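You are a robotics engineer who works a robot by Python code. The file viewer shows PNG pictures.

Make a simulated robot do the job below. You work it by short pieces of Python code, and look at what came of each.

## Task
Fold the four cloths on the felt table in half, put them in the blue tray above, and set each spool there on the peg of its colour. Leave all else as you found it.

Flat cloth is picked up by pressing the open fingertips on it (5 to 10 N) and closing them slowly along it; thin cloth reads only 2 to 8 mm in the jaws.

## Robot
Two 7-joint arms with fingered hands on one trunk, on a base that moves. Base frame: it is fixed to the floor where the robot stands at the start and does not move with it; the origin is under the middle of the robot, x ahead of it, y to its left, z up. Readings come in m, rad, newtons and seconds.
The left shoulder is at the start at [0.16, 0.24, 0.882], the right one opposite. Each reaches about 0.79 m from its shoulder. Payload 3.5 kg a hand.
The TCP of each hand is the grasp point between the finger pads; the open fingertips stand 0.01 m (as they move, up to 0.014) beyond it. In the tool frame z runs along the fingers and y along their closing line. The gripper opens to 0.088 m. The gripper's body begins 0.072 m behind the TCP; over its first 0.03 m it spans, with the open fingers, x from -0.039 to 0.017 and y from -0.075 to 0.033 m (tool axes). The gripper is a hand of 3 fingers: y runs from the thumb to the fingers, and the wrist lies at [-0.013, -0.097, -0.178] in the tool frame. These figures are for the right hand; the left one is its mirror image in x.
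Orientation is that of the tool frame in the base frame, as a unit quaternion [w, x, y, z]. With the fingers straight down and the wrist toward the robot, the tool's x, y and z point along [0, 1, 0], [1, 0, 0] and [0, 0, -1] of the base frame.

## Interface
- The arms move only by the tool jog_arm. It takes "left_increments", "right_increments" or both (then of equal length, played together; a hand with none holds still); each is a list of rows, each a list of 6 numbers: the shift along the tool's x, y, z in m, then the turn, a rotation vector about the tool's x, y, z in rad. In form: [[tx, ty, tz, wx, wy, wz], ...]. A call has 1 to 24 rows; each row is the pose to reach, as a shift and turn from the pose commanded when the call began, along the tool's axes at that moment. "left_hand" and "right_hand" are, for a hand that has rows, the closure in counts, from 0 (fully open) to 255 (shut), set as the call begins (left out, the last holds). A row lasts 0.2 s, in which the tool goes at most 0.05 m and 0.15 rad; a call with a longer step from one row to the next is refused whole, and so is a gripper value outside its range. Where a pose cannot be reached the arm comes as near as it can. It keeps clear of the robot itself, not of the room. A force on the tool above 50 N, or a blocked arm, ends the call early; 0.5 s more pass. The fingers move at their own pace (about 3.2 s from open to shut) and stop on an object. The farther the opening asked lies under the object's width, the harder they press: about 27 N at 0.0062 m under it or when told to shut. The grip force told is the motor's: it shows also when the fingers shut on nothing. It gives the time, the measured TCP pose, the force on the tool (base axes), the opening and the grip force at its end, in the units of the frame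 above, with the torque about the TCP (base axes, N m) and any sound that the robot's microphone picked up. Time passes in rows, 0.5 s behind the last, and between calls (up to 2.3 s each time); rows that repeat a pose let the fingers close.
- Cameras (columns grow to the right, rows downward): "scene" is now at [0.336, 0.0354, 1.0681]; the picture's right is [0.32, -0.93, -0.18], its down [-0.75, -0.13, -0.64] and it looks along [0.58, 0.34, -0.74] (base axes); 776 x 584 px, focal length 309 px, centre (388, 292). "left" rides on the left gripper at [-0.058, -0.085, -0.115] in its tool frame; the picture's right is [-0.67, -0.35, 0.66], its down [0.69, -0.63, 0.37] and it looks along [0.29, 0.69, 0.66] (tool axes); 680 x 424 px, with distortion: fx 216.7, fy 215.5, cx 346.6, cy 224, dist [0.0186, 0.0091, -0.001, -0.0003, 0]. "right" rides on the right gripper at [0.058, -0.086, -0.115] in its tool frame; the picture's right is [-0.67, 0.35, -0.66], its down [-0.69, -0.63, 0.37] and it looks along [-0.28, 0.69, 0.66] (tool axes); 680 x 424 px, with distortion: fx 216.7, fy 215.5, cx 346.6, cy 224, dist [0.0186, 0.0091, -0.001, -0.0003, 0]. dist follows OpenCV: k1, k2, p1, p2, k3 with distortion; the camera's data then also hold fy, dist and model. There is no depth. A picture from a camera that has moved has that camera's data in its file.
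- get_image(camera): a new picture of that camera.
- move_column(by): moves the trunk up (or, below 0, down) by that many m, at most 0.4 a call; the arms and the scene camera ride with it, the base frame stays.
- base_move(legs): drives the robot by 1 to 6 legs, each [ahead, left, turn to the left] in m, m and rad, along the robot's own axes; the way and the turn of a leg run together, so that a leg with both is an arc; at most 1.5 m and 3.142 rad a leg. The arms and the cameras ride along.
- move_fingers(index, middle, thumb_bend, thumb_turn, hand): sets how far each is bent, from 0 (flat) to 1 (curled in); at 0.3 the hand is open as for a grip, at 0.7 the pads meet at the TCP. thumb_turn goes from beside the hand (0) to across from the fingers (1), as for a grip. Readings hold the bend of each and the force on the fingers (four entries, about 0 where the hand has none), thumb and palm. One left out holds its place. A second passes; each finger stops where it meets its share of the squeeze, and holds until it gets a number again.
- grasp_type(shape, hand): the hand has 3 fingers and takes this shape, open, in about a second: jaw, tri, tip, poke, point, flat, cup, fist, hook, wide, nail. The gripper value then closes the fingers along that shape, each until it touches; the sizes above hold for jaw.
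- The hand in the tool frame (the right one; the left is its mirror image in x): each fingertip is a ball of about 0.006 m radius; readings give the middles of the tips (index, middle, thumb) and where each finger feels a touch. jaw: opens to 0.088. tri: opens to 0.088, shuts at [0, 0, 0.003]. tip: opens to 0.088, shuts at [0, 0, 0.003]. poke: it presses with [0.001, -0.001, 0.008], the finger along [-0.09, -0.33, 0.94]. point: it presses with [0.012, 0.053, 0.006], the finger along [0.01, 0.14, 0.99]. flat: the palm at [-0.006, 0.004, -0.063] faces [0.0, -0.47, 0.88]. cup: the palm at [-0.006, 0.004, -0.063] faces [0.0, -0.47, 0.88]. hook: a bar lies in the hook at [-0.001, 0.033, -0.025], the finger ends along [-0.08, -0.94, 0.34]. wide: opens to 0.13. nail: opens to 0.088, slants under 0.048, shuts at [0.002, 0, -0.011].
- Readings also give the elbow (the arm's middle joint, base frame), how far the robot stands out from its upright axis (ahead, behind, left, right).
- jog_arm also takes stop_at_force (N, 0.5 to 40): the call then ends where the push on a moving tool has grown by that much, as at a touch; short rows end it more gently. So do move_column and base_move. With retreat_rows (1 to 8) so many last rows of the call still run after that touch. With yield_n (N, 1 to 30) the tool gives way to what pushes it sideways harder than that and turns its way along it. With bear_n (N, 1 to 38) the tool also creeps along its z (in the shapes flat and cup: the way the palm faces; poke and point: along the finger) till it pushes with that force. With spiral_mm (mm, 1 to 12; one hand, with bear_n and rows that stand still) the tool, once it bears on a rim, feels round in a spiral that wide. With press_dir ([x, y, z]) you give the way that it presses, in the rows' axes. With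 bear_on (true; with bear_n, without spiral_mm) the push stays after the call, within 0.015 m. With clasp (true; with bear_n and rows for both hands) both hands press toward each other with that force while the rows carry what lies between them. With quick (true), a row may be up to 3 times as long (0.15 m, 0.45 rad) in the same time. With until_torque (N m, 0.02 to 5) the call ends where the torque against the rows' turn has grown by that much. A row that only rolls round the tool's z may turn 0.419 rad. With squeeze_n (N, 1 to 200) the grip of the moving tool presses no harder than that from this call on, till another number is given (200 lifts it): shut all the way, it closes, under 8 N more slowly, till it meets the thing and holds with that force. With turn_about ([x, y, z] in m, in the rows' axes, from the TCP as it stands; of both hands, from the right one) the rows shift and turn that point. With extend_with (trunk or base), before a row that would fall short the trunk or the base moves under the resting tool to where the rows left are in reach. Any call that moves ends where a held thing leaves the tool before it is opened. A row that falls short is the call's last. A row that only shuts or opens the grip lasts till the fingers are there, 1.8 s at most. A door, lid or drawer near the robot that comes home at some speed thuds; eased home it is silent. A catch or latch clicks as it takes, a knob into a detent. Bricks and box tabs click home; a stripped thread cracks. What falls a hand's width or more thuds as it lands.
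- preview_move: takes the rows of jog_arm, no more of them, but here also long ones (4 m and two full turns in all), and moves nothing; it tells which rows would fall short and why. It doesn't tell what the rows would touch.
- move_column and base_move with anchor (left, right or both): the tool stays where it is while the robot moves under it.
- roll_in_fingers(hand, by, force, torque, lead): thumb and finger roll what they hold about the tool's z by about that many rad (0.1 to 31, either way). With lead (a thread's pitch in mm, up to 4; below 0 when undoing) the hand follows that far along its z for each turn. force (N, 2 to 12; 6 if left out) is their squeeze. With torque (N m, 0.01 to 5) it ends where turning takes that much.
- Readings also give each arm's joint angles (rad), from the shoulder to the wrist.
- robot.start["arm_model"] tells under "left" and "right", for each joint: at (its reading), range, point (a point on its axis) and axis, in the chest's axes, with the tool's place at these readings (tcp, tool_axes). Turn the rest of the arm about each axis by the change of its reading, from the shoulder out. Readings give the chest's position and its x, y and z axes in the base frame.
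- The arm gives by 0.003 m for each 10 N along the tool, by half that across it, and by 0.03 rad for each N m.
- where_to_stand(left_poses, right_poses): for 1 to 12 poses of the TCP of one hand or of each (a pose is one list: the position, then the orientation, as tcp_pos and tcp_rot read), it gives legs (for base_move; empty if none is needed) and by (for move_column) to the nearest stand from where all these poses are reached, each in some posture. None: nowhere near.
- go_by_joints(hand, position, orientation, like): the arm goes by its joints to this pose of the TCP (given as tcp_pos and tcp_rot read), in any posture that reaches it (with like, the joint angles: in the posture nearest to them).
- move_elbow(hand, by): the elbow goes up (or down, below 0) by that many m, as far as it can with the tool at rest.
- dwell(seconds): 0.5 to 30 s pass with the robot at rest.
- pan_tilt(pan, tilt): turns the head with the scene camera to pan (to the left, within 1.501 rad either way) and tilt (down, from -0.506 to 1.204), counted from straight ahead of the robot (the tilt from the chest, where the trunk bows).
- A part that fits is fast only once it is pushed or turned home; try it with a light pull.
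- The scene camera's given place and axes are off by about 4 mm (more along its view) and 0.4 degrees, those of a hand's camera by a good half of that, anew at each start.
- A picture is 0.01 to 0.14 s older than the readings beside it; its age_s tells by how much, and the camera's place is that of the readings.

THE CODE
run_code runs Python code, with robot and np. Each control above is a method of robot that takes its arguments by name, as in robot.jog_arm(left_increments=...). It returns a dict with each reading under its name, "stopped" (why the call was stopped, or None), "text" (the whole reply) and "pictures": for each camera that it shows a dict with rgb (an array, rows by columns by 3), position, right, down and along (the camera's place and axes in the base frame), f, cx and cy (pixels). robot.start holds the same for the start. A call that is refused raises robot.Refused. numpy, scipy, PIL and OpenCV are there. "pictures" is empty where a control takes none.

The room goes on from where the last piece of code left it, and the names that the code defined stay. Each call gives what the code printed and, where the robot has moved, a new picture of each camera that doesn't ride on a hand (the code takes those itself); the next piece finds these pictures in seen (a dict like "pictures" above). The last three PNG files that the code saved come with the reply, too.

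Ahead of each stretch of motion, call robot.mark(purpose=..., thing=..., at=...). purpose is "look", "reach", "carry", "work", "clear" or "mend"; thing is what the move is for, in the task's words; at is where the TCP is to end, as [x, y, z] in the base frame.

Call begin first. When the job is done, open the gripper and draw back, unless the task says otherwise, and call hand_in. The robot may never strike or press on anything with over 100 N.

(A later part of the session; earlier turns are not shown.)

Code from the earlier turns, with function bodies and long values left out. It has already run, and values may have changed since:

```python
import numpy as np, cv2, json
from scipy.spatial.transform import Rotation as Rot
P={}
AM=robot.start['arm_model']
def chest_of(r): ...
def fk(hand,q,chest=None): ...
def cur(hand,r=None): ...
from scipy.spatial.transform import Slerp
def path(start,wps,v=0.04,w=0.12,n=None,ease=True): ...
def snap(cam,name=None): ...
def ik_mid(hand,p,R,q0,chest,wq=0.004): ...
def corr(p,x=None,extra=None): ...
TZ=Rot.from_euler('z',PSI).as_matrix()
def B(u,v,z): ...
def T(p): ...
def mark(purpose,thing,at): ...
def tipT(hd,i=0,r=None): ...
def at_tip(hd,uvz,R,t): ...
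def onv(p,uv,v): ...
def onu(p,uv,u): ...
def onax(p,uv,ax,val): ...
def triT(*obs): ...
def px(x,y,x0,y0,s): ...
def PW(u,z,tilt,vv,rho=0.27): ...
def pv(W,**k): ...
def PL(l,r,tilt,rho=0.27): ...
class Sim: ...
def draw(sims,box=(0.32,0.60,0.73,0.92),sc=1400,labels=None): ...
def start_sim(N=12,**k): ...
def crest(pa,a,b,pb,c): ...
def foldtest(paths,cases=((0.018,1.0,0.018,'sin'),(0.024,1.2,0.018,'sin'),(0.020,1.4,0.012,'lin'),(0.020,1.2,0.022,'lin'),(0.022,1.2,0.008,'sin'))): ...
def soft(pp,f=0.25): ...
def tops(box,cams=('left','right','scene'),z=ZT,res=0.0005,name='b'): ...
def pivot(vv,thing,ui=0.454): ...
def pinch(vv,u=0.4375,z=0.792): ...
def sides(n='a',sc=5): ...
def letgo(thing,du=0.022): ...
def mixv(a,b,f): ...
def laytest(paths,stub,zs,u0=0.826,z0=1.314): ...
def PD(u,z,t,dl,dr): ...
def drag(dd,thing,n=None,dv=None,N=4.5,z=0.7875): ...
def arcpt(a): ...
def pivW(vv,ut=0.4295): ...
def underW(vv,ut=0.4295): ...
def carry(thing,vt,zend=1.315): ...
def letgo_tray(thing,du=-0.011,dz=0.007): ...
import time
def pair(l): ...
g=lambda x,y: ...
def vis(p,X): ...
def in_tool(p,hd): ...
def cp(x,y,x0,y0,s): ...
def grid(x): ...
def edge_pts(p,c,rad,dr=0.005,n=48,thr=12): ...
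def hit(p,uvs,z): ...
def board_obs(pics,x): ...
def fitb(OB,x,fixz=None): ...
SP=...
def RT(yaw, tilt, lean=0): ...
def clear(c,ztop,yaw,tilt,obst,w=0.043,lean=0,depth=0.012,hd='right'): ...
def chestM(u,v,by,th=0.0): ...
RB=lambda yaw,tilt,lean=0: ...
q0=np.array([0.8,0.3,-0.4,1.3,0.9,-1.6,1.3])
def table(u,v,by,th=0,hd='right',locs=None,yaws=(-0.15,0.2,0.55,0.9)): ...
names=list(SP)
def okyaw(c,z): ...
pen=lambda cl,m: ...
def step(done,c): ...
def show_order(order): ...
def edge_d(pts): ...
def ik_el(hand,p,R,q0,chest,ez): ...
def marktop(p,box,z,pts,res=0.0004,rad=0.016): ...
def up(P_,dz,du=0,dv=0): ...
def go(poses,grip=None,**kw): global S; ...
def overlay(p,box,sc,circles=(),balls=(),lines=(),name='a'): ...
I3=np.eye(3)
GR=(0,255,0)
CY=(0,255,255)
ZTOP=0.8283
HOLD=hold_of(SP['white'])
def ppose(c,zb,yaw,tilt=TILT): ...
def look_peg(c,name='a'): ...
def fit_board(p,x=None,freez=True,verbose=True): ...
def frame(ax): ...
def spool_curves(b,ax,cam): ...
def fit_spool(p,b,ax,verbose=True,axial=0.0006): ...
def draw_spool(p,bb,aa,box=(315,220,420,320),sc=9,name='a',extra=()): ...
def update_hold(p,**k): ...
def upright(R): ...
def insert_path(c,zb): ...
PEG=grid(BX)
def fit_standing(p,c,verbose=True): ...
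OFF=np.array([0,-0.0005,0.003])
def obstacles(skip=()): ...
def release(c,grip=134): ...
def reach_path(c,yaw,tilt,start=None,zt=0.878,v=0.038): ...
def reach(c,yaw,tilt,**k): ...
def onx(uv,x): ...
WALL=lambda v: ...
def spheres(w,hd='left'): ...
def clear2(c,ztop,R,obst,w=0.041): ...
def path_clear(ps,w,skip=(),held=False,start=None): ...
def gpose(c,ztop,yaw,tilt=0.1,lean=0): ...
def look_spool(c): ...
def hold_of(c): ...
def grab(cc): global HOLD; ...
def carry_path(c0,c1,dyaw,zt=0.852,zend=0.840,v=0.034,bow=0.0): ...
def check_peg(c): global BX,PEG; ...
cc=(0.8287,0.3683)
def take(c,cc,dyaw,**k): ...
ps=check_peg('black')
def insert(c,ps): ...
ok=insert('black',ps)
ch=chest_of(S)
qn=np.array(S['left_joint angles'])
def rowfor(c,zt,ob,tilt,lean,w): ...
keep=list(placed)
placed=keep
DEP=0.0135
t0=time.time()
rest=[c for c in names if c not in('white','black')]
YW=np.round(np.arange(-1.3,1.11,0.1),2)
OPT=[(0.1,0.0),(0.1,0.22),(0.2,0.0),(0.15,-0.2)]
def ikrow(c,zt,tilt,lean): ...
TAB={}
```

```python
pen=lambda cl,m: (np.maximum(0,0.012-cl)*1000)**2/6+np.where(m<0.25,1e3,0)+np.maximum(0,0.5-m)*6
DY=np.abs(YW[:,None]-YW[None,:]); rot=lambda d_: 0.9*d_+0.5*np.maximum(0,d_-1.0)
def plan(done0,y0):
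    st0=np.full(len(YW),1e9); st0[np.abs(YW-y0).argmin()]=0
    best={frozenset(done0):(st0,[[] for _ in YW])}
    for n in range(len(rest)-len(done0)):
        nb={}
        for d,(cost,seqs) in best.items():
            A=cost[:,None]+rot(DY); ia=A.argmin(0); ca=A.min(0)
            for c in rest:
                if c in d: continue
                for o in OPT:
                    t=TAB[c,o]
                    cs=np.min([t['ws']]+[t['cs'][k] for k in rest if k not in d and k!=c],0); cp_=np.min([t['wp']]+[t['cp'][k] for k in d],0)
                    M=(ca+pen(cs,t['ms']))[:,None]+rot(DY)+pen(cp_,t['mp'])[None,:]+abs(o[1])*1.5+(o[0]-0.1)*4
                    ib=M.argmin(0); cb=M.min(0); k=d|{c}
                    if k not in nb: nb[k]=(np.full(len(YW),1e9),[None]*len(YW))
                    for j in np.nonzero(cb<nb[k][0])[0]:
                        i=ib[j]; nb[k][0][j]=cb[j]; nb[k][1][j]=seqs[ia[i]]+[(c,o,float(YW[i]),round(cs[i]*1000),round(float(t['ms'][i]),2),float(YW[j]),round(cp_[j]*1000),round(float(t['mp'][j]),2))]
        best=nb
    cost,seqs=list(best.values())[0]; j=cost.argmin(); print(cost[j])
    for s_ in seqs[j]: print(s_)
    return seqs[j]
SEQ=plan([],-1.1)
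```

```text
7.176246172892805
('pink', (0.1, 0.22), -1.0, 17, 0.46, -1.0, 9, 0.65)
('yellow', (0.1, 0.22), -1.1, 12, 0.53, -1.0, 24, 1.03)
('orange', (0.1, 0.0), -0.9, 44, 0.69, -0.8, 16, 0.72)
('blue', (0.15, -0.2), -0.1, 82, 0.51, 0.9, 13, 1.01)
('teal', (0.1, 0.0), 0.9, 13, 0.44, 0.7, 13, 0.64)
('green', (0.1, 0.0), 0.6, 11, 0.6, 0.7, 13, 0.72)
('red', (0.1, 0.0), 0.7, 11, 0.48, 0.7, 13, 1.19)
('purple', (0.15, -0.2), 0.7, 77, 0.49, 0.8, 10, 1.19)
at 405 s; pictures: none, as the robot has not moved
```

```python
import copy
TAB0=copy.deepcopy(TAB)
for (c,o),t in TAB.items():
    t['ms']=np.where(YW>0.15,-1,t['ms'])
    if PEG[c][1]<0.6: t['mp']=np.where(YW>0.35,-1,t['mp'])
SEQ=plan([],-1.1)
def elbow_range(c,z,R):
    out=[]
    for ez in (0.86,0.9,0.94,0.98):
        q,e=ik_el('left',B(c[0],c[1],z),R,qn,ch,ez); pts=fk('left',q,ch)[2]; rg=np.array(AM['left']['range'])
        out.append((round(float(pts[3][2]),2),round(float(np.min(np.minimum(q-rg[:,0],rg[:,1]-q))),2)))
    return out
for c,o,y0,_,_,y1,_,_ in SEQ: print(c,elbow_range(SP[c],0.817,RB(y0,*o)),'|',elbow_range(PEG[c],0.837,RB(y1,*o)))
```

```text
9.446142866751641
('pink', (0.1, 0.22), -1.0, 17, 0.46, -1.0, 9, 0.65)
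('yellow', (0.1, 0.22), -1.1, 12, 0.53, -1.1, 24, 0.95)
('purple', (0.15, -0.2), -1.1, 12, 0.81, 0.9, 12, 1.19)
('teal', (0.1, 0.0), 0.1, 12, 0.8, -0.8, 14, 1.06)
('green', (0.1, 0.0), -0.8, 46, 0.96, -0.8, 14, 1.06)
('red', (0.1, 0.22), -0.8, 12, 0.82, -0.8, 29, 0.71)
('orange', (0.1, 0.0), -0.8, 47, 0.7, -0.8, 14, 0.72)
('blue', (0.15, -0.2), -0.1, 82, 0.51, 0.9, 13, 1.01)
pink [(0.94, 0.21), (0.94, 0.22), (0.95, 0.29), (0.98, 0.51)] | [(0.95, 0.71), (0.95, 0.7), (0.95, 0.68), (0.98, 0.67)]
yellow [(0.94, 0.3), (0.94, 0.31), (0.94, 0.42), (0.98, 0.63)] | [(0.89, 0.66), (0.9, 0.86), (0.94, 0.86), (0.98, 0.66)]
purple [(0.88, 0.62), (0.9, 0.91), (0.94, 0.83), (0.98, 0.63)] | [(0.88, 0.83), (0.9, 1.12), (0.94, 1.19), (0.98, 1.2)]
teal [(0.86, 0.6), (0.9, 0.85), (0.94, 1.0), (0.98, 1.08)] | [(0.86, 0.85), (0.9, 1.11), (0.94, 1.06), (0.98, 0.94)]
green [(0.86, 0.81), (0.9, 1.07), (0.94, 1.09), (0.98, 1.08)] | [(0.88, 0.71), (0.9, 1.09), (0.94, 0.96), (0.98, 0.81)]
red [(0.87, 0.46), (0.9, 0.78), (0.94, 0.94), (0.98, 1.05)] | [(0.94, 0.76), (0.94, 0.74), (0.95, 0.73), (0.98, 0.72)]
orange [(0.87, 0.38), (0.9, 0.69), (0.94, 0.84), (0.98, 0.94)] | [(0.94, 0.76), (0.94, 0.75), (0.95, 0.73), (0.98, 0.73)]
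blue [(0.86, 0.24), (0.9, 0.5), (0.94, 0.62), (0.98, 0.7)] | [(0.9, 0.94), (0.9, 1.01), (0.94, 1.01), (0.98, 1.01)]
at 405 s; pictures: none, as the robot has not moved
```

```python
def free(r): 
    assert r['stopped'] is None and max(r['left_finger forces'])<1.5 and np.linalg.norm(r['left_force'])<6, 'contact'
    assert r['left_elbow'][2]>0.885, 'elbow low'
def release(c,grip=134):
    p0=cur('left')
    ps=[p0]*3+[up(p0,0.008),up(p0,0.022,-0.001),up(p0,0.034,-0.003)]
    cl=path_clear(ps,0.0415,skip=(c,'p'+c)); print('release',cl); assert cl['wall']>4 and cl['fingers']>3
    mark('clear',c+' spool',ps[-1][0]); r=go(ps,grip=grip); placed.append(c); free(r); return r
def reach_path(c,yaw,tilt,lean,start=None,zt=0.876,v=0.04,bow=0.01):
    p0=start or cur('left'); G=gpose(SP[c],ZTOP,yaw,tilt,lean); a_=T(p0[0]); g=T(G[0]); d=g[:2]-a_[:2]; L=np.linalg.norm(d); e=d/L
    sl=Slerp([0,1],Rot.from_matrix([p0[1],G[1]])); Rs=lambda s_: sl(np.clip(s_/(L-0.02),0,1)).as_matrix()
    bw=np.array([-bow,0])
    W=[(B(*(a_[:2]+e*0.03+bw*0.7),zt+0.002),Rs(0.03))]
    if L>0.2: W.append((B(*(a_[:2]+e*L/2+bw*1.5),zt+0.002),Rs(L/2)))
    if L>0.12: W.append((B(*(a_[:2]+e*(L-0.05)+bw*0.8),zt-0.002),Rs(L-0.05)))
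    W+=[(B(*(a_[:2]+e*(L-0.007)+bw*0.15),0.863),G[1]),up(G,0.033)]
    ps=path(p0,W,v=v,w=0.11)
    return ps+[up(G,dz) for dz in (0.026,0.014,0.004,0)],G
def reach(c,yaw,tilt,lean,dry=False,**k):
    ps,G=reach_path(c,yaw,tilt,lean,**k); st_=k.get('start'); cl=path_clear(ps,0.0415,skip=(c,),start=st_); own=path_clear(ps,0.0415,start=st_)['fingers']; print(c,len(ps),cl,'own',own)
    if dry:
        print(np.round([T(p_) for p_,_ in ps],3)); return
    assert cl['wall']>5 and cl['fingers']>5 and own>1.5 and cl['shelf']>8
    mark('reach',c+' spool',G[0]); r=go(ps); free(r)
    return look_spool(c)
placed=['white','black']; reach('pink',-0.95,0.1,0.22,dry=True,start=up(cur('left'),0.034,-0.003)); placed=['white']
```

```text
pink 16 {'wall': 16.2, 'fingers': 13.0, 'held': 1000.0, 'shelf': 33} own 3.6
[[0.813 0.422 0.877]
 [0.81  0.393 0.878]
 [0.808 0.36  0.878]
 [0.805 0.323 0.878]
 [0.803 0.284 0.878]
 [0.801 0.243 0.878]
 [0.8   0.202 0.878]
 [0.801 0.163 0.877]
 [0.803 0.126 0.875]
 [0.805 0.093 0.874]
 [0.809 0.063 0.867]
 [0.812 0.048 0.851]
 [0.812 0.048 0.844]
 [0.812 0.048 0.832]
 [0.812 0.048 0.822]
 [0.812 0.048 0.818]]
at 405 s; pictures: none, as the robot has not moved
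```

```python
release('black'); a,cc=reach('pink',-0.95,0.1,0.22)
```

```text
release {'wall': 11.6, 'fingers': 15.0, 'held': 1000.0, 'shelf': 41}
t 407.9 stopped None TCP [0.8198 0.445  0.8694] err mm [ 0.3  0.3 -0.5] F [-1.3, -1.9, -0.1] w 0.0393 gf 0.0 elbow [0.4645 0.5861 0.995 ]
   ff [0.0, 0.0, 0.0, 0.0, 0.1, 0.0] tips [[-0.0078, 0.0276, 0.0043], [0.0074, 0.0272, 0.0048], [-0.0005, -0.0273, 0.0025]] rot [ 0.07   0.211 -1.073] q [1.264, 0.977, -0.628, 1.136, 1.967, -1.326, -0.517]
pink 16 {'wall': 15.9, 'fingers': 12.7, 'held': 1000.0, 'shelf': 33} own 3.6
t 411.5 stopped None TCP [0.8115 0.0468 0.8187] err mm [-0.5 -1.2  0.9] F [-0.6, 0.4, -0.8] w 0.0395 gf 0.0 elbow [0.5195 0.3299 0.989 ]
   ff [0.0, 0.1, 0.0, 0.0, 0.0, 0.0] tips [[-0.0078, 0.0276, 0.0043], [0.0074, 0.0272, 0.0048], [-0.0005, -0.0273, 0.0025]] rot [ 0.095  0.215 -0.948] q [1.597, 0.154, -0.963, 0.791, 1.229, -1.002, 0.199]
saved l267
seen at (array([0.8137, 0.0505, 0.0052]), 24) planned (0.8125, 0.0485)
axis in tool mm [ 3.  -2.1  4.5]
at 411 s; pictures: scene, a.png
```

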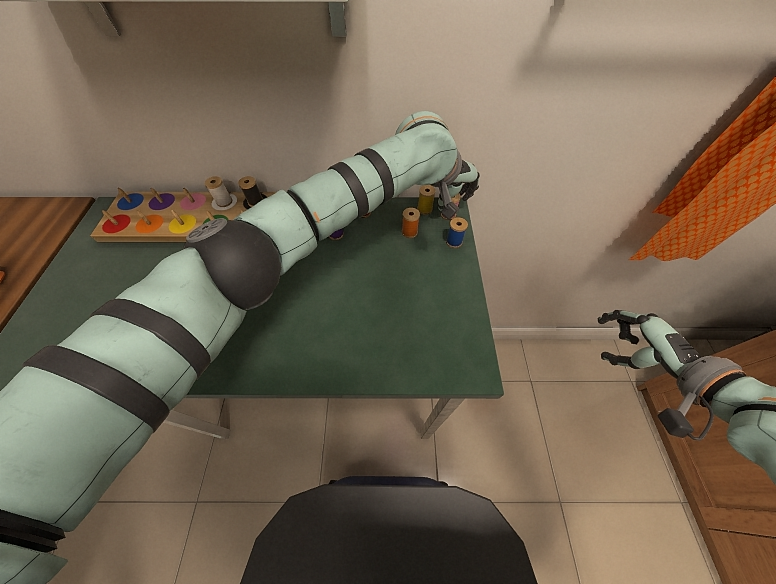

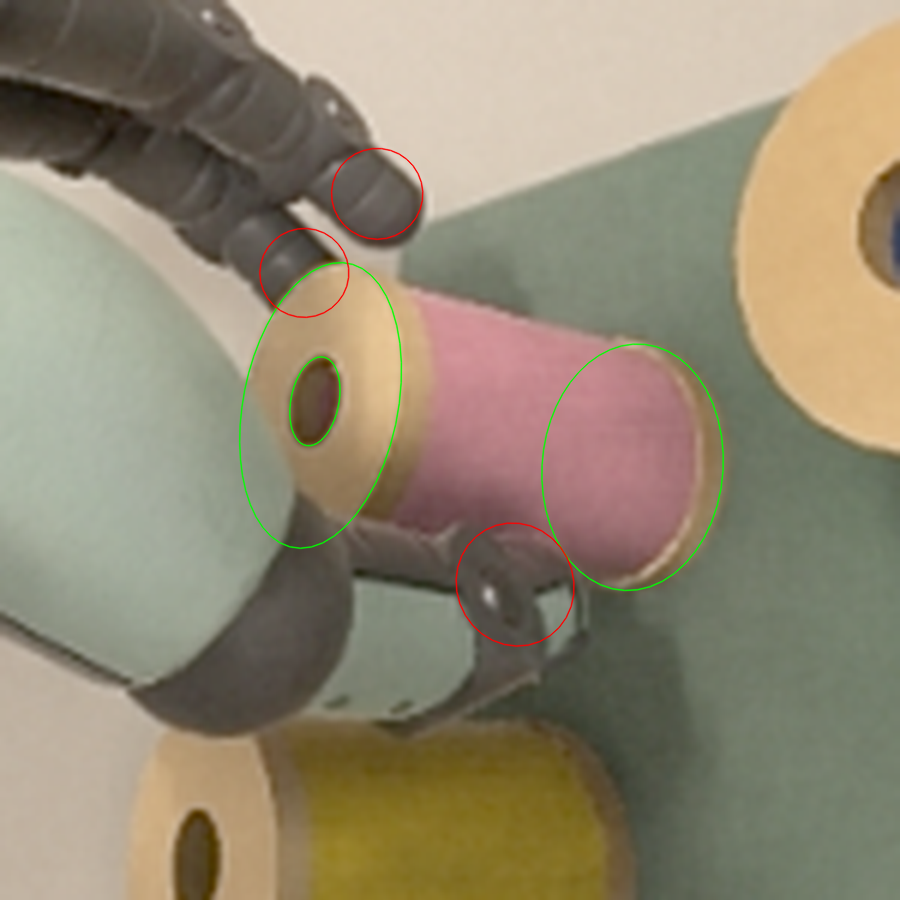

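```python
def grab(cc):
    global HOLD
    p,R=cur('left'); G=(B(cc[0],cc[1],ZTOP-DEP)-R@OFF,R)
    if np.linalg.norm(G[0]-p)<0.0012: G=(p,R)
    r=go([G]*4,grip=255,squeeze_n=6)
    HOLD=hold_of(cc)
    assert 0.021<r['left_gripper_width']<0.033 and r['left_grip_force']>2.5 and np.linalg.norm(r['left_force'])<6
grab(cc); take('pink',cc,-0.07,bow=0.012,zt=0.858,v=0.04); ps=check_peg('pink')
```

```text
t 412.7 stopped None TCP [0.8136 0.0499 0.8171] err mm [ 0.3 -0.1 -0.7] F [-0.3, -1.0, 0.2] w 0.0242 gf 3.9 elbow [0.5195 0.3309 0.988 ]
   ff [3.0, 2.0, 0.1, 0.0, 4.9, 0.0] tips [[-0.0079, 0.0193, 0.0039], [0.008, 0.0176, 0.0031], [0.0002, -0.0199, 0.0032]] rot [ 0.095  0.215 -0.948] q [1.593, 0.155, -0.96, 0.785, 1.232, -0.997, 0.187]
  > left_touch: [[-0.0044, 0.0147, 0.004], [0.0042, 0.0146, 0.0032], [0.0, -0.0159, 0.0032]]
carry 19 {'wall': 11.0, 'fingers': 16.6, 'held': 12.8, 'shelf': 13}
t 417.3 stopped None TCP [0.8214 0.5767 0.8777] err mm [ 0.3  1.5 -1.1] F [-0.6, -0.2, 0.6] w 0.0238 gf 6.1 elbow [0.459  0.5964 1.01  ]
   ff [3.5, 2.5, 0.0, 0.0, 5.6, 0.0] tips [[-0.0075, 0.0191, 0.0038], [0.008, 0.0176, 0.0031], [0.0002, -0.0199, 0.0032]] rot [ 0.102  0.211 -1.019] q [1.276, 1.023, -0.473, 0.752, 2.124, -1.51, -0.82]
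  > left_touch: [[-0.0049, 0.0149, 0.0035], [0.0045, 0.0157, 0.0029], [0.0004, -0.0147, 0.0023]]
saved l268
spool bottom [0.8238 0.578  0.8398] lean [-0.051 -0.025] shift mm [2.3 1.  0.9] rms 0.33 {np.str_('foot'): 24, np.str_('hole'): 25, np.str_('rim'): 14, np.str_('side'): 14, np.str_('flange'): 15}
board [0.7903 0.5746 0.7989 0.0147 0.0624 0.0644] med 0.15 [('purple', 46), ('pink', 45), ('white', 37), ('black', 32), ('orange', 32), ('yellow', 48), ('green', 46), ('teal', 47)]
hole - peg mm [ 2.3  2.9 40.9]
insert [ 0.1   0.16 -1.01] {'wall': 9.8, 'fingers': 11.3, 'held': 1000.0, 'shelf': 36} open {'wall': 8.9, 'fingers': 11.3, 'held': 1000.0, 'shelf': 39}
at 417 s; pictures: scene, a.png
```

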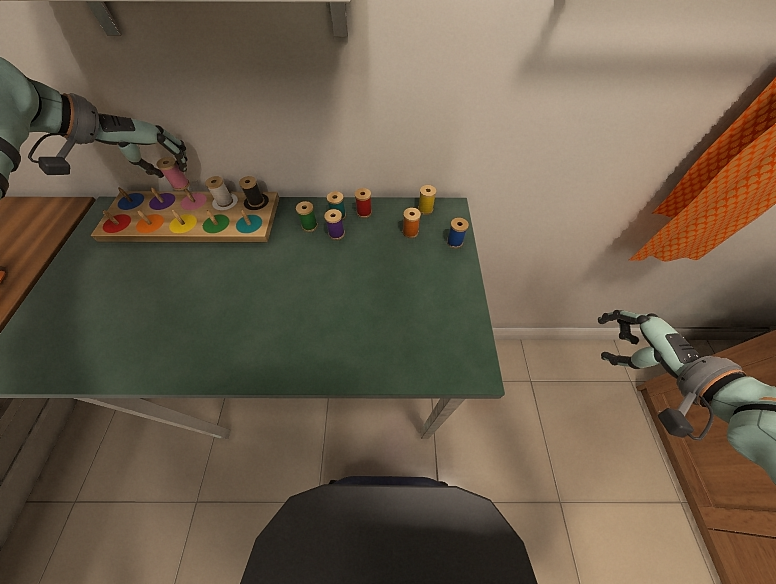

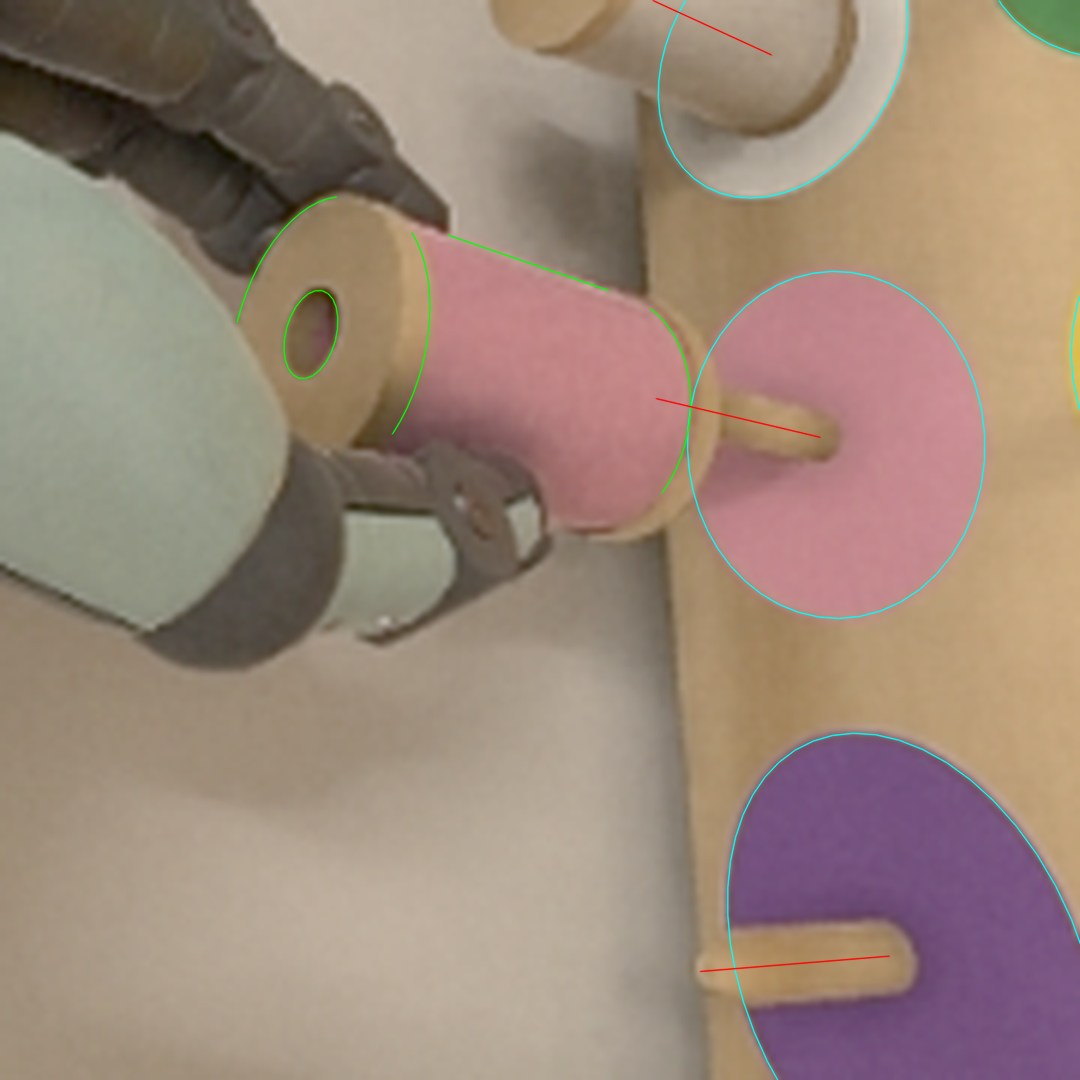

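```python
for k in ('yellow','orange','blue'): print(k,fit_standing(P['l267'],k),SP[k])
ok=insert('pink',ps); print(ok); assert ok
SP['yellow']=(0.8288,0.0982)
release('pink'); a,cc=reach('yellow',-1.12,0.1,0.24,zt=0.882,bow=0.012)
```

```text
yellow (array([0.8292, 0.0988, 0.0051]), 24) (0.8281, 0.0969)
orange None (0.7629, 0.1301)
blue (array([0.7385, 0.0457, 0.0048]), 24) (0.7385, 0.0442)
t 419.8 stopped None TCP [0.8206 0.5741 0.8372] err mm [-0.1 -0.5  0.2] F [-0.4, -0.8, 0.5] w 0.0238 gf 5.9 elbow [0.4664 0.584  0.997 ]
   ff [3.4, 2.5, 0.0, 0.1, 5.6, 0.0] tips [[-0.0075, 0.0191, 0.0038], [0.008, 0.0176, 0.0031], [0.0002, -0.0199, 0.0032]] rot [ 0.095  0.167 -1.015] q [1.265, 0.956, -0.468, 0.644, 2.114, -1.504, -0.888]
  > left_touch: [[-0.005, 0.015, 0.0034], [0.0054, 0.015, 0.0026], [-0.0004, -0.015, 0.0029]]
saved l269
spool bottom [0.8214 0.5746 0.7991] lean [-0.01  -0.008] shift mm [-0.1 -0.1 -0.2] rms 0.26 {np.str_('foot'): 24, np.str_('hole'): 25, np.str_('rim'): 13, np.str_('side'): 14, np.str_('flange'): 15}
board [0.7901 0.5745 0.7987 0.0148 0.0624 0.0644] med 0.16 [('purple', 35), ('pink', 35), ('white', 37), ('black', 31), ('orange', 27), ('yellow', 46), ('green', 46), ('teal', 46)]
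seated: hole - peg mm [ 0.1 -0.3  0.3]
True
release {'wall': 9.0, 'fingers': 7.9, 'held': 1000.0, 'shelf': 41}
t 422.4 stopped None TCP [0.8173 0.5744 0.8709] err mm [-0.3  0.3 -0.3] F [0.5, -0.9, 0.1] w 0.0393 gf 0.1 elbow [0.4628 0.5922 1.009 ]
   ff [0.0, 0.0, 0.0, 0.0, 0.0, 0.0] tips [[-0.0087, 0.0267, 0.0054], [0.0075, 0.0258, 0.0043], [0.0001, -0.0278, 0.0038]] rot [ 0.095  0.167 -1.015] q [1.286, 1.002, -0.463, 0.714, 2.129, -1.557, -0.798]
yellow 19 {'wall': 13.1, 'fingers': 15.1, 'held': 1000.0, 'shelf': 29} own 3.6
t 426.7 stopped None TCP [0.8292 0.0965 0.8173] err mm [ 0.9 -1.2 -0.4] F [-1.0, -0.9, -0.7] w 0.0393 gf 0.1 elbow [0.5242 0.3637 0.983 ]
   ff [0.0, 0.0, 0.1, 0.1, 0.0, 0.1] tips [[-0.0087, 0.0267, 0.0054], [0.0075, 0.0258, 0.0043], [0.0001, -0.0278, 0.0038]] rot [ 0.092  0.237 -1.123] q [1.545, 0.253, -0.88, 0.796, 1.436, -1.007, -0.201]
saved l270
seen at (array([0.8291, 0.0978, 0.0052]), 24) planned (0.8288, 0.0982)
axis in tool mm [-0.1 -1.5  2.4]
at 427 s; pictures: scene, b.png, a.png
```

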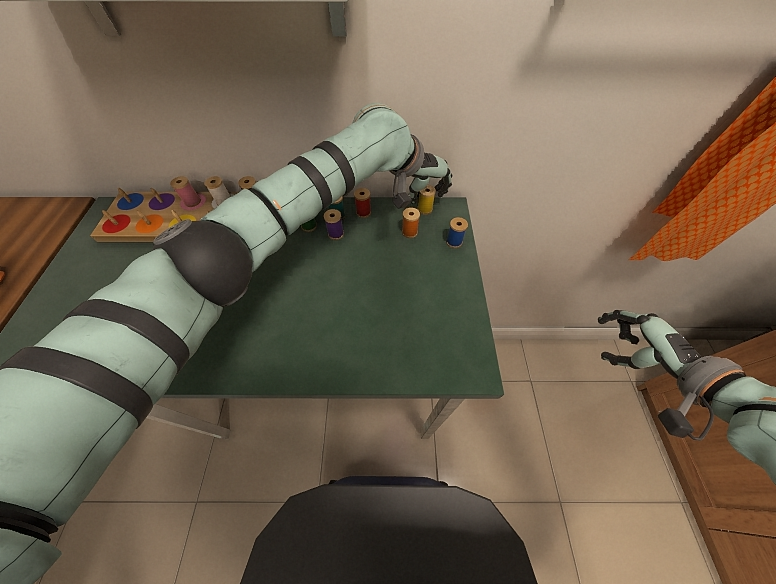

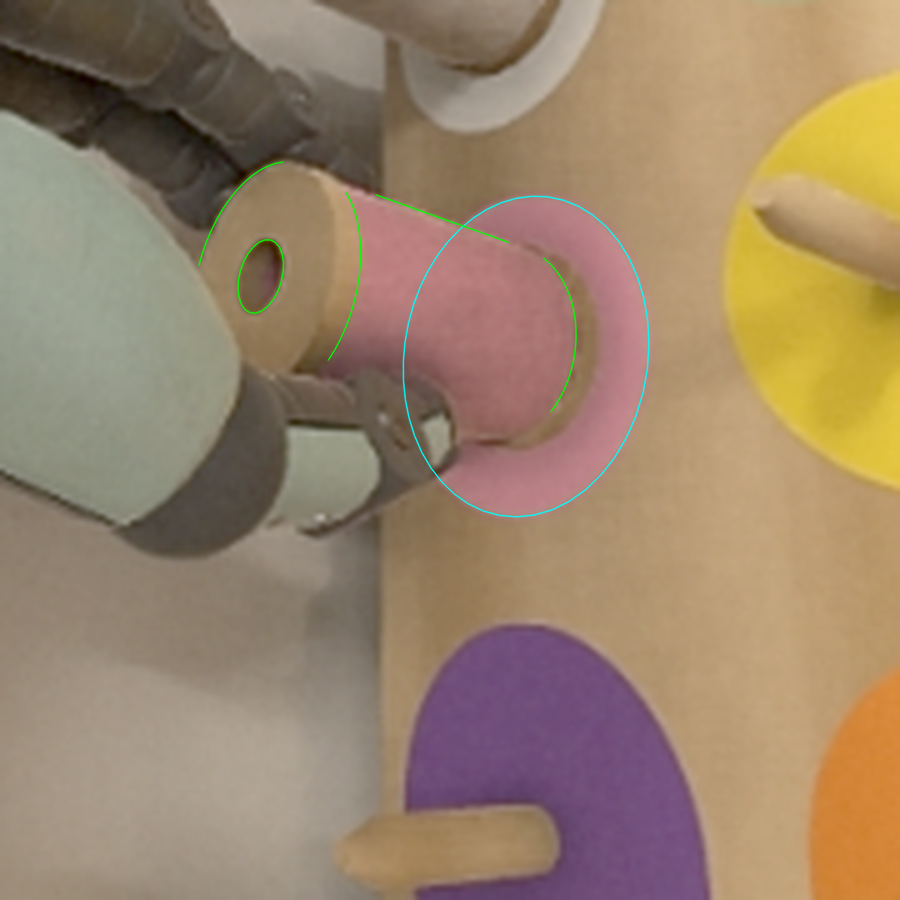

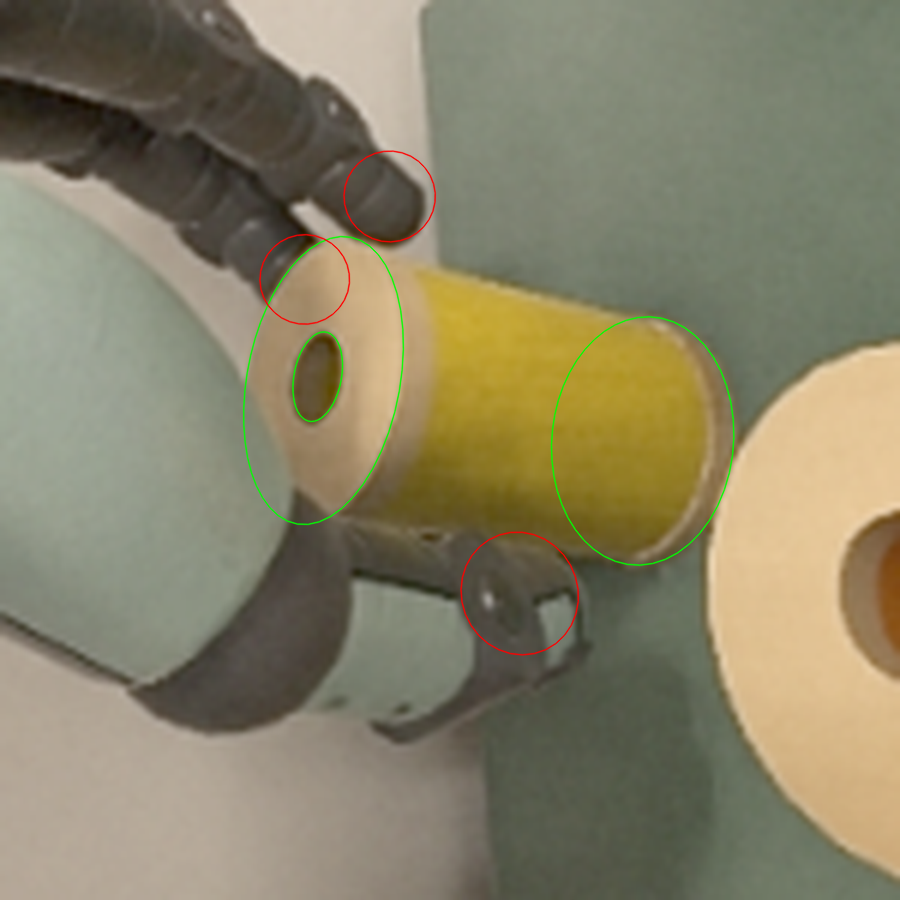

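```python
grab(cc); take('yellow',cc,0.12,bow=0.015,zt=0.850,v=0.04); ps=check_peg('yellow')
```

```text
t 429.0 stopped None TCP [0.8284 0.0972 0.8173] err mm [-0.8  0.7  0. ] F [-1.1, -0.5, -0.3] w 0.0232 gf 6.2 elbow [0.5243 0.3657 0.982 ]
   ff [4.6, 2.7, 0.0, 0.0, 7.1, 0.0] tips [[-0.0084, 0.0172, 0.0041], [0.0072, 0.0183, 0.0032], [0.0007, -0.0209, 0.0032]] rot [ 0.094  0.236 -1.123] q [1.541, 0.258, -0.881, 0.808, 1.433, -1.009, -0.194]
  > left_touch: [[-0.0061, 0.0141, 0.0043], [0.006, 0.0131, 0.0033], [-0.0002, -0.0155, 0.0033]]
carry 17 {'wall': 13.7, 'fingers': 21.3, 'held': 20.0, 'shelf': 21}
t 433.4 stopped None TCP [0.7562 0.5739 0.8772] err mm [-2.2  0.4 -1.8] F [0.4, -0.2, -0.8] w 0.0232 gf 6.6 elbow [0.3823 0.6604 1.004 ]
   ff [4.5, 2.4, 0.0, 0.1, 6.9, 0.1] tips [[-0.0084, 0.0172, 0.0041], [0.0064, 0.0164, 0.0026], [0.0006, -0.0207, 0.0033]] rot [ 0.101  0.238 -0.998] q [0.965, 1.276, -0.442, 1.286, 2.159, -1.295, -0.661]
  > left_touch: [[-0.0054, 0.0141, 0.0046], [0.0062, 0.013, 0.0032], [-0.0013, -0.017, 0.0031]]
saved l271
spool bottom [0.7576 0.5749 0.8391] lean [-0.037 -0.007] shift mm [0.5 0.5 0.9] rms 0.25 {np.str_('foot'): 24, np.str_('hole'): 25, np.str_('rim'): 14, np.str_('side'): 14, np.str_('flange'): 15}
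board [0.7905 0.5746 0.7989 0.0147 0.0624 0.0644] med 0.09 [('blue', 14), ('purple', 45), ('pink', 26), ('white', 28), ('black', 36), ('orange', 46), ('yellow', 43), ('green', 45), ('teal', 47)]
hole - peg mm [-1.8  0.8 40.2]
insert [ 0.09  0.21 -1.  ] {'wall': 71.9, 'fingers': 23.4, 'held': 1000.0, 'shelf': 36} open {'wall': 70.9, 'fingers': 23.5, 'held': 1000.0, 'shelf': 39}
at 433 s; pictures: scene, a.png
```

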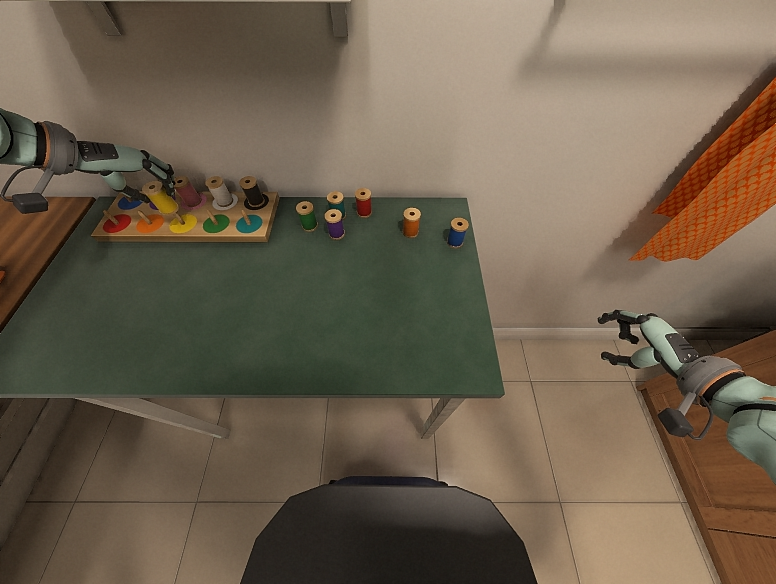

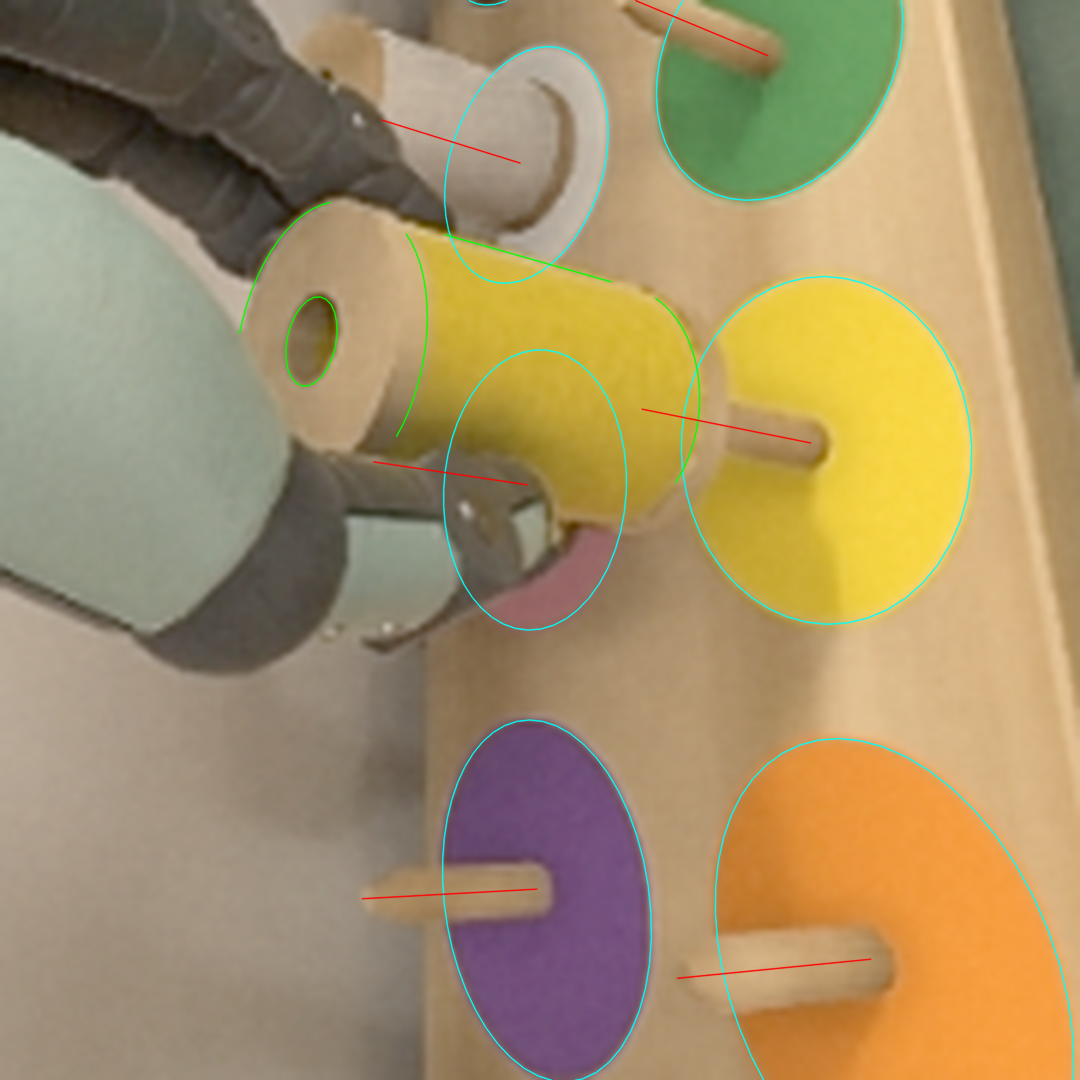

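```python
ok=insert('yellow',ps); print(ok); assert ok
for k in ('red','teal','purple','green','orange','blue'):
    print(k,SP[k],[(n_,fit_standing(P[n_],k)[0][:2].tolist()) for n_ in ('l254','l261','l262','l267','l270') if fit_standing(P[n_],k)])
TAB=copy.deepcopy(TAB0)
for (c,o),t in TAB.items():
    t['ms']=np.where(YW>0.55,-1,t['ms'])
SEQ=plan(['pink','yellow'],-1.0)
for c,o,y0,_,_,y1,_,_ in SEQ: print(c,elbow_range(SP[c],0.817,RB(y0,*o)),'|',elbow_range(PEG[c],0.837,RB(y1,*o)))
placed.append('yellow')
YW_=YW; YW=np.round(np.arange(-1.3,0.81,0.1),2); print(' '*12,' '.join('%6.1f'%y_ for y_ in YW))
for c in ('red','teal','purple'):
  for o in [(0.03,0.25),(0.15,0)]: print('%6s'%c,o,rowfor(SP[c],ZTOP,obstacles((c,)),*o,0.040))
YW=YW_; placed.remove('yellow')
```

```text
t 435.8 stopped None TCP [0.7594 0.5728 0.8371] err mm [ 0.2 -0.3 -0.1] F [0.6, -0.1, 0.2] w 0.0231 gf 5.3 elbow [0.3887 0.652  0.986 ]
   ff [4.5, 2.6, 0.0, 0.0, 6.9, 0.1] tips [[-0.0084, 0.0172, 0.0041], [0.0064, 0.0164, 0.0026], [0.0006, -0.0207, 0.0033]] rot [ 0.085  0.208 -0.996] q [0.944, 1.21, -0.459, 1.225, 2.128, -1.278, -0.709]
  > left_touch: [[-0.0064, 0.0135, 0.0036], [0.0058, 0.0134, 0.0034], [-0.0001, -0.016, 0.0035]]
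saved l272
spool bottom [0.7584 0.5747 0.7997] lean [ 0.002 -0.02 ] shift mm [-1.   1.   0.7] rms 0.43 {np.str_('foot'): 21, np.str_('hole'): 25, np.str_('rim'): 14, np.str_('side'): 13, np.str_('flange'): 15}
board [0.7905 0.5745 0.799  0.0149 0.0624 0.0644] med 0.13 [('purple', 43), ('pink', 12), ('white', 22), ('black', 36), ('orange', 36), ('yellow', 37), ('green', 46), ('teal', 46)]
seated: hole - peg mm [-0.9  0.7  0.8]
True
red (0.8174, 0.2254) [('l261', [0.8165, 0.2255]), ('l262', [0.8179, 0.2236])]
teal (0.8057, 0.2787) [('l261', [0.8055, 0.2791]), ('l262', [0.8069, 0.2779])]
purple (0.7565, 0.2777) [('l261', [0.7554, 0.2777]), ('l262', [0.7566, 0.2762])]
green (0.7765, 0.3346) [('l254', [0.7764, 0.3349]), ('l261', [0.7755, 0.3344]), ('l262', [0.777, 0.3334])]
orange (0.7629, 0.1301) [('l254', [0.763, 0.1309]), ('l270', [0.7631, 0.1319])]
blue (0.7385, 0.0442) [('l254', [0.7385, 0.0443]), ('l267', [0.7385, 0.0457]), ('l270', [0.7389, 0.0448])]
6.274776587590474
('red', (0.1, 0.22), -0.7, 9, 0.83, -0.5, 25, 1.02)
('green', (0.1, 0.0), -0.4, 13, 0.94, -0.8, 14, 1.06)
('teal', (0.1, 0.0), -0.9, 14, 0.83, -0.9, 15, 1.07)
('orange', (0.1, 0.0), -0.9, 44, 0.69, -0.8, 16, 0.72)
('blue', (0.15, -0.2), -0.1, 82, 0.51, 0.9, 13, 1.01)
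('purple', (0.2, 0.0), 0.5, 72, 0.54, 1.0, 11, 1.05)
red [(0.87, 0.46), (0.9, 0.77), (0.94, 0.94), (0.98, 1.04)] | [(0.9, 1.03), (0.91, 1.02), (0.94, 1.02), (0.98, 1.0)]
green [(0.86, 0.9), (0.9, 0.93), (0.94, 0.92), (0.98, 0.92)] | [(0.88, 0.71), (0.9, 1.09), (0.94, 0.96), (0.98, 0.81)]
teal [(0.88, 0.56), (0.9, 0.83), (0.94, 1.04), (0.98, 1.09)] | [(0.87, 0.73), (0.9, 1.11), (0.94, 0.97), (0.98, 0.84)]
orange [(0.87, 0.36), (0.9, 0.67), (0.94, 0.83), (0.98, 0.94)] | [(0.94, 0.76), (0.94, 0.75), (0.95, 0.73), (0.98, 0.73)]
blue [(0.86, 0.24), (0.9, 0.5), (0.94, 0.62), (0.98, 0.7)] | [(0.9, 0.94), (0.9, 1.01), (0.94, 1.01), (0.98, 1.01)]
purple [(0.86, 0.64), (0.9, 0.63), (0.94, 0.69), (0.98, 0.63)] | [(0.89, 0.79), (0.9, 0.95), (0.94, 1.06), (0.98, 1.06)]
               -1.3   -1.2   -1.1   -1.0   -0.9   -0.8   -0.7   -0.6   -0.5   -0.4   -0.3   -0.2   -0.1    0.0    0.1    0.2    0.3    0.4    0.5    0.6    0.7    0.8
   red (0.03, 0.25)  28/-4  25/-3  21/ 0  17/ 2  14/ 5  10/ 9   7/12   5/16   3/19   1/22   0/24  -1/27  -1/30  -1/32  -1/34   0/32   0/29   2/26   2/24   3/21    x      x  
   red (0.15, 0)   9/-8  10/-7  10/-5  10/-2  10/ 0   7/ 3   5/ 7   4/11   2/14   1/16   1/19   1/22   1/25   2/29   3/33   5/32   7/29   9/26  10/23  11/20  12/17  14/13
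  teal (0.03, 0.25)  39/-3  36/-2  32/-3  28/-3  25/-3  21/-1  18/ 0  16/ 0  14/-3  12/-6  10/-7   9/-7   9/-7   9/-7   9/-7  10/-6  11/-3  13/ 0  13/ 2  14/ 6  15/ 9  16/13
  teal (0.15, 0)  21/ 0  21/-1  21/-1  21/-1  21/ 0  18/ 1  16/ 4  15/ 3  13/ 0  12/-4  12/-7  12/-9  12/-9  13/-9  14/-9  16/-9  18/-8  20/-5  21/-2  22/ 1  23/ 5  25/ 9
purple (0.03, 0.25)  88/15  85/17  81/15  77/12  74/ 9  71/ 6  68/ 3  65/ 0  63/-3  61/-6  60/-7  59/-7  58/-7  58/-7  58/-7  59/-7  60/-8  62/-7  63/-6  63/-4  64/-3  65/ 0
purple (0.15, 0)  70/ 9  70/13  70/14  71/10  70/ 7  67/ 4  65/ 1  64/-1  63/-4  62/-5  61/-6  61/-6  62/-5  62/-5  63/-4  65/-4  67/-4  69/-4  70/-2  71/-1  72/ 1  74/ 3
at 436 s; pictures: scene, b.png
```

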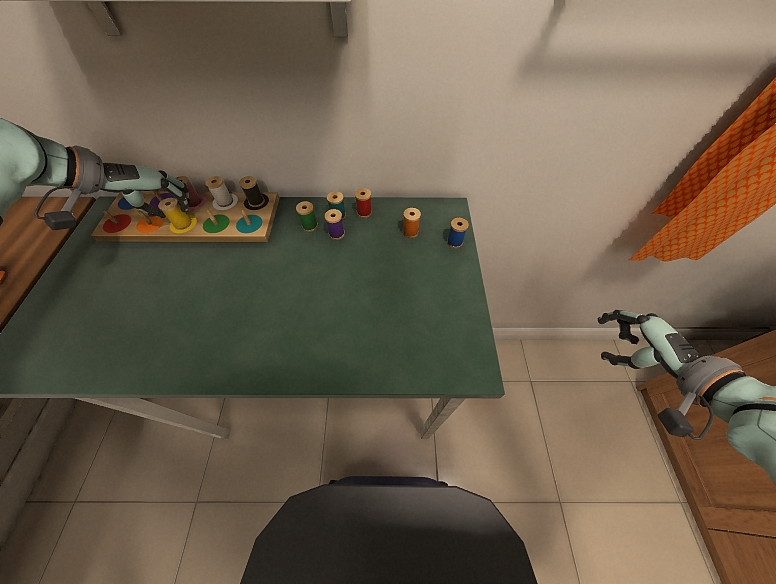

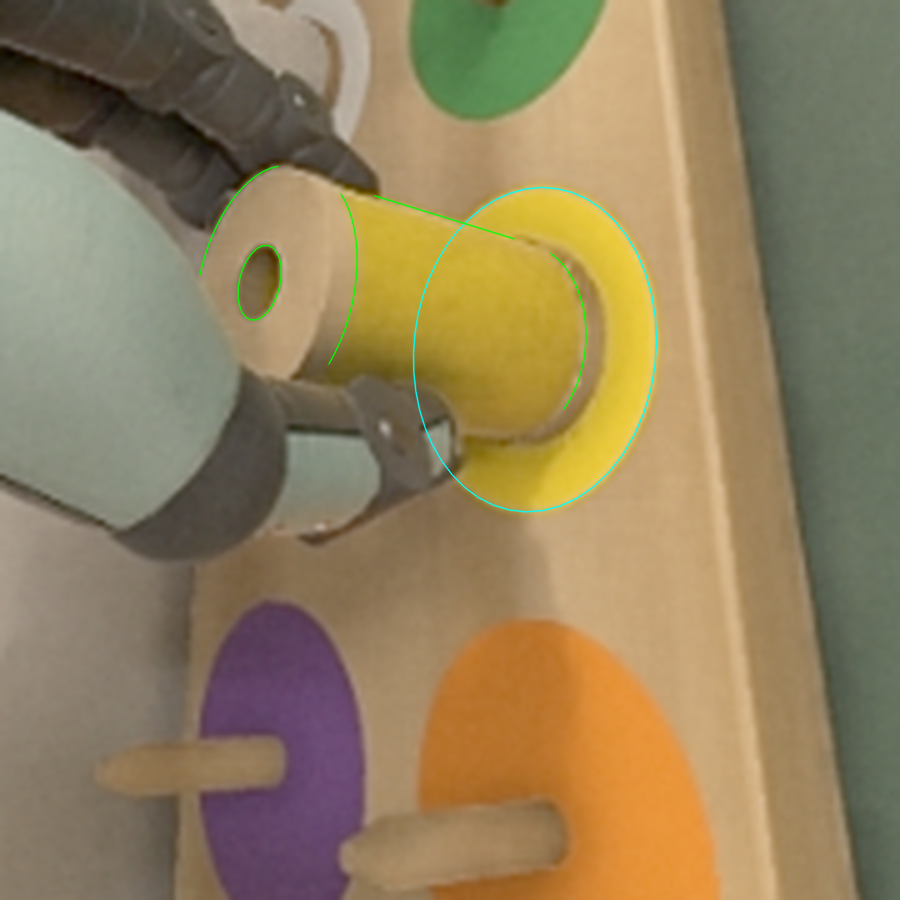

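```python
SP['red']=(0.8175,0.2252); SP['teal']=(0.8061,0.2788); SP['purple']=(0.7562,0.2773); SP['green']=(0.7764,0.3343); SP['orange']=(0.763,0.1312); SP['blue']=(0.7387,0.0452)
release('yellow'); a,cc=reach('red',-0.78,0.07,0.25,zt=0.876,bow=0.004)
```

```text
release {'wall': 70.5, 'fingers': 23.3, 'held': 1000.0, 'shelf': 41}
t 438.4 stopped None TCP [0.7564 0.5733 0.8713] err mm [0.  0.5 0.2] F [0.0, 0.8, 0.8] w 0.0393 gf 0.1 elbow [0.387  0.6561 1.002 ]
   ff [0.1, 0.0, 0.0, 0.0, 0.1, 0.0] tips [[-0.0089, 0.0272, 0.0042], [0.0072, 0.0266, 0.0033], [-0.0002, -0.0276, 0.0036]] rot [ 0.085  0.21  -0.996] q [0.983, 1.257, -0.454, 1.257, 2.161, -1.332, -0.644]
red 15 {'wall': 11.0, 'fingers': 10.0, 'held': 1000.0, 'shelf': 34} own 3.7
t 442.4 stopped None TCP [0.8171 0.2242 0.8172] err mm [-0.1 -0.2 -0.5] F [-1.4, -1.5, 1.3] w 0.0407 gf 0.1 elbow [0.5102 0.4816 0.967 ]
   ff [0.1, 0.1, 0.0, 0.1, 0.0, 0.0] tips [[-0.0089, 0.0272, 0.0042], [0.0072, 0.0266, 0.0033], [0.0005, -0.0267, 0.0032]] rot [ 0.073  0.251 -0.785] q [1.382, 0.614, -0.922, 1.311, 1.201, -1.154, 0.408]
saved l273
seen at (array([0.8179, 0.2265, 0.0053]), 24) planned (0.8175, 0.2252)
axis in tool mm [ 1.5 -1.2  2.8]
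at 442 s; pictures: scene, a.png
```

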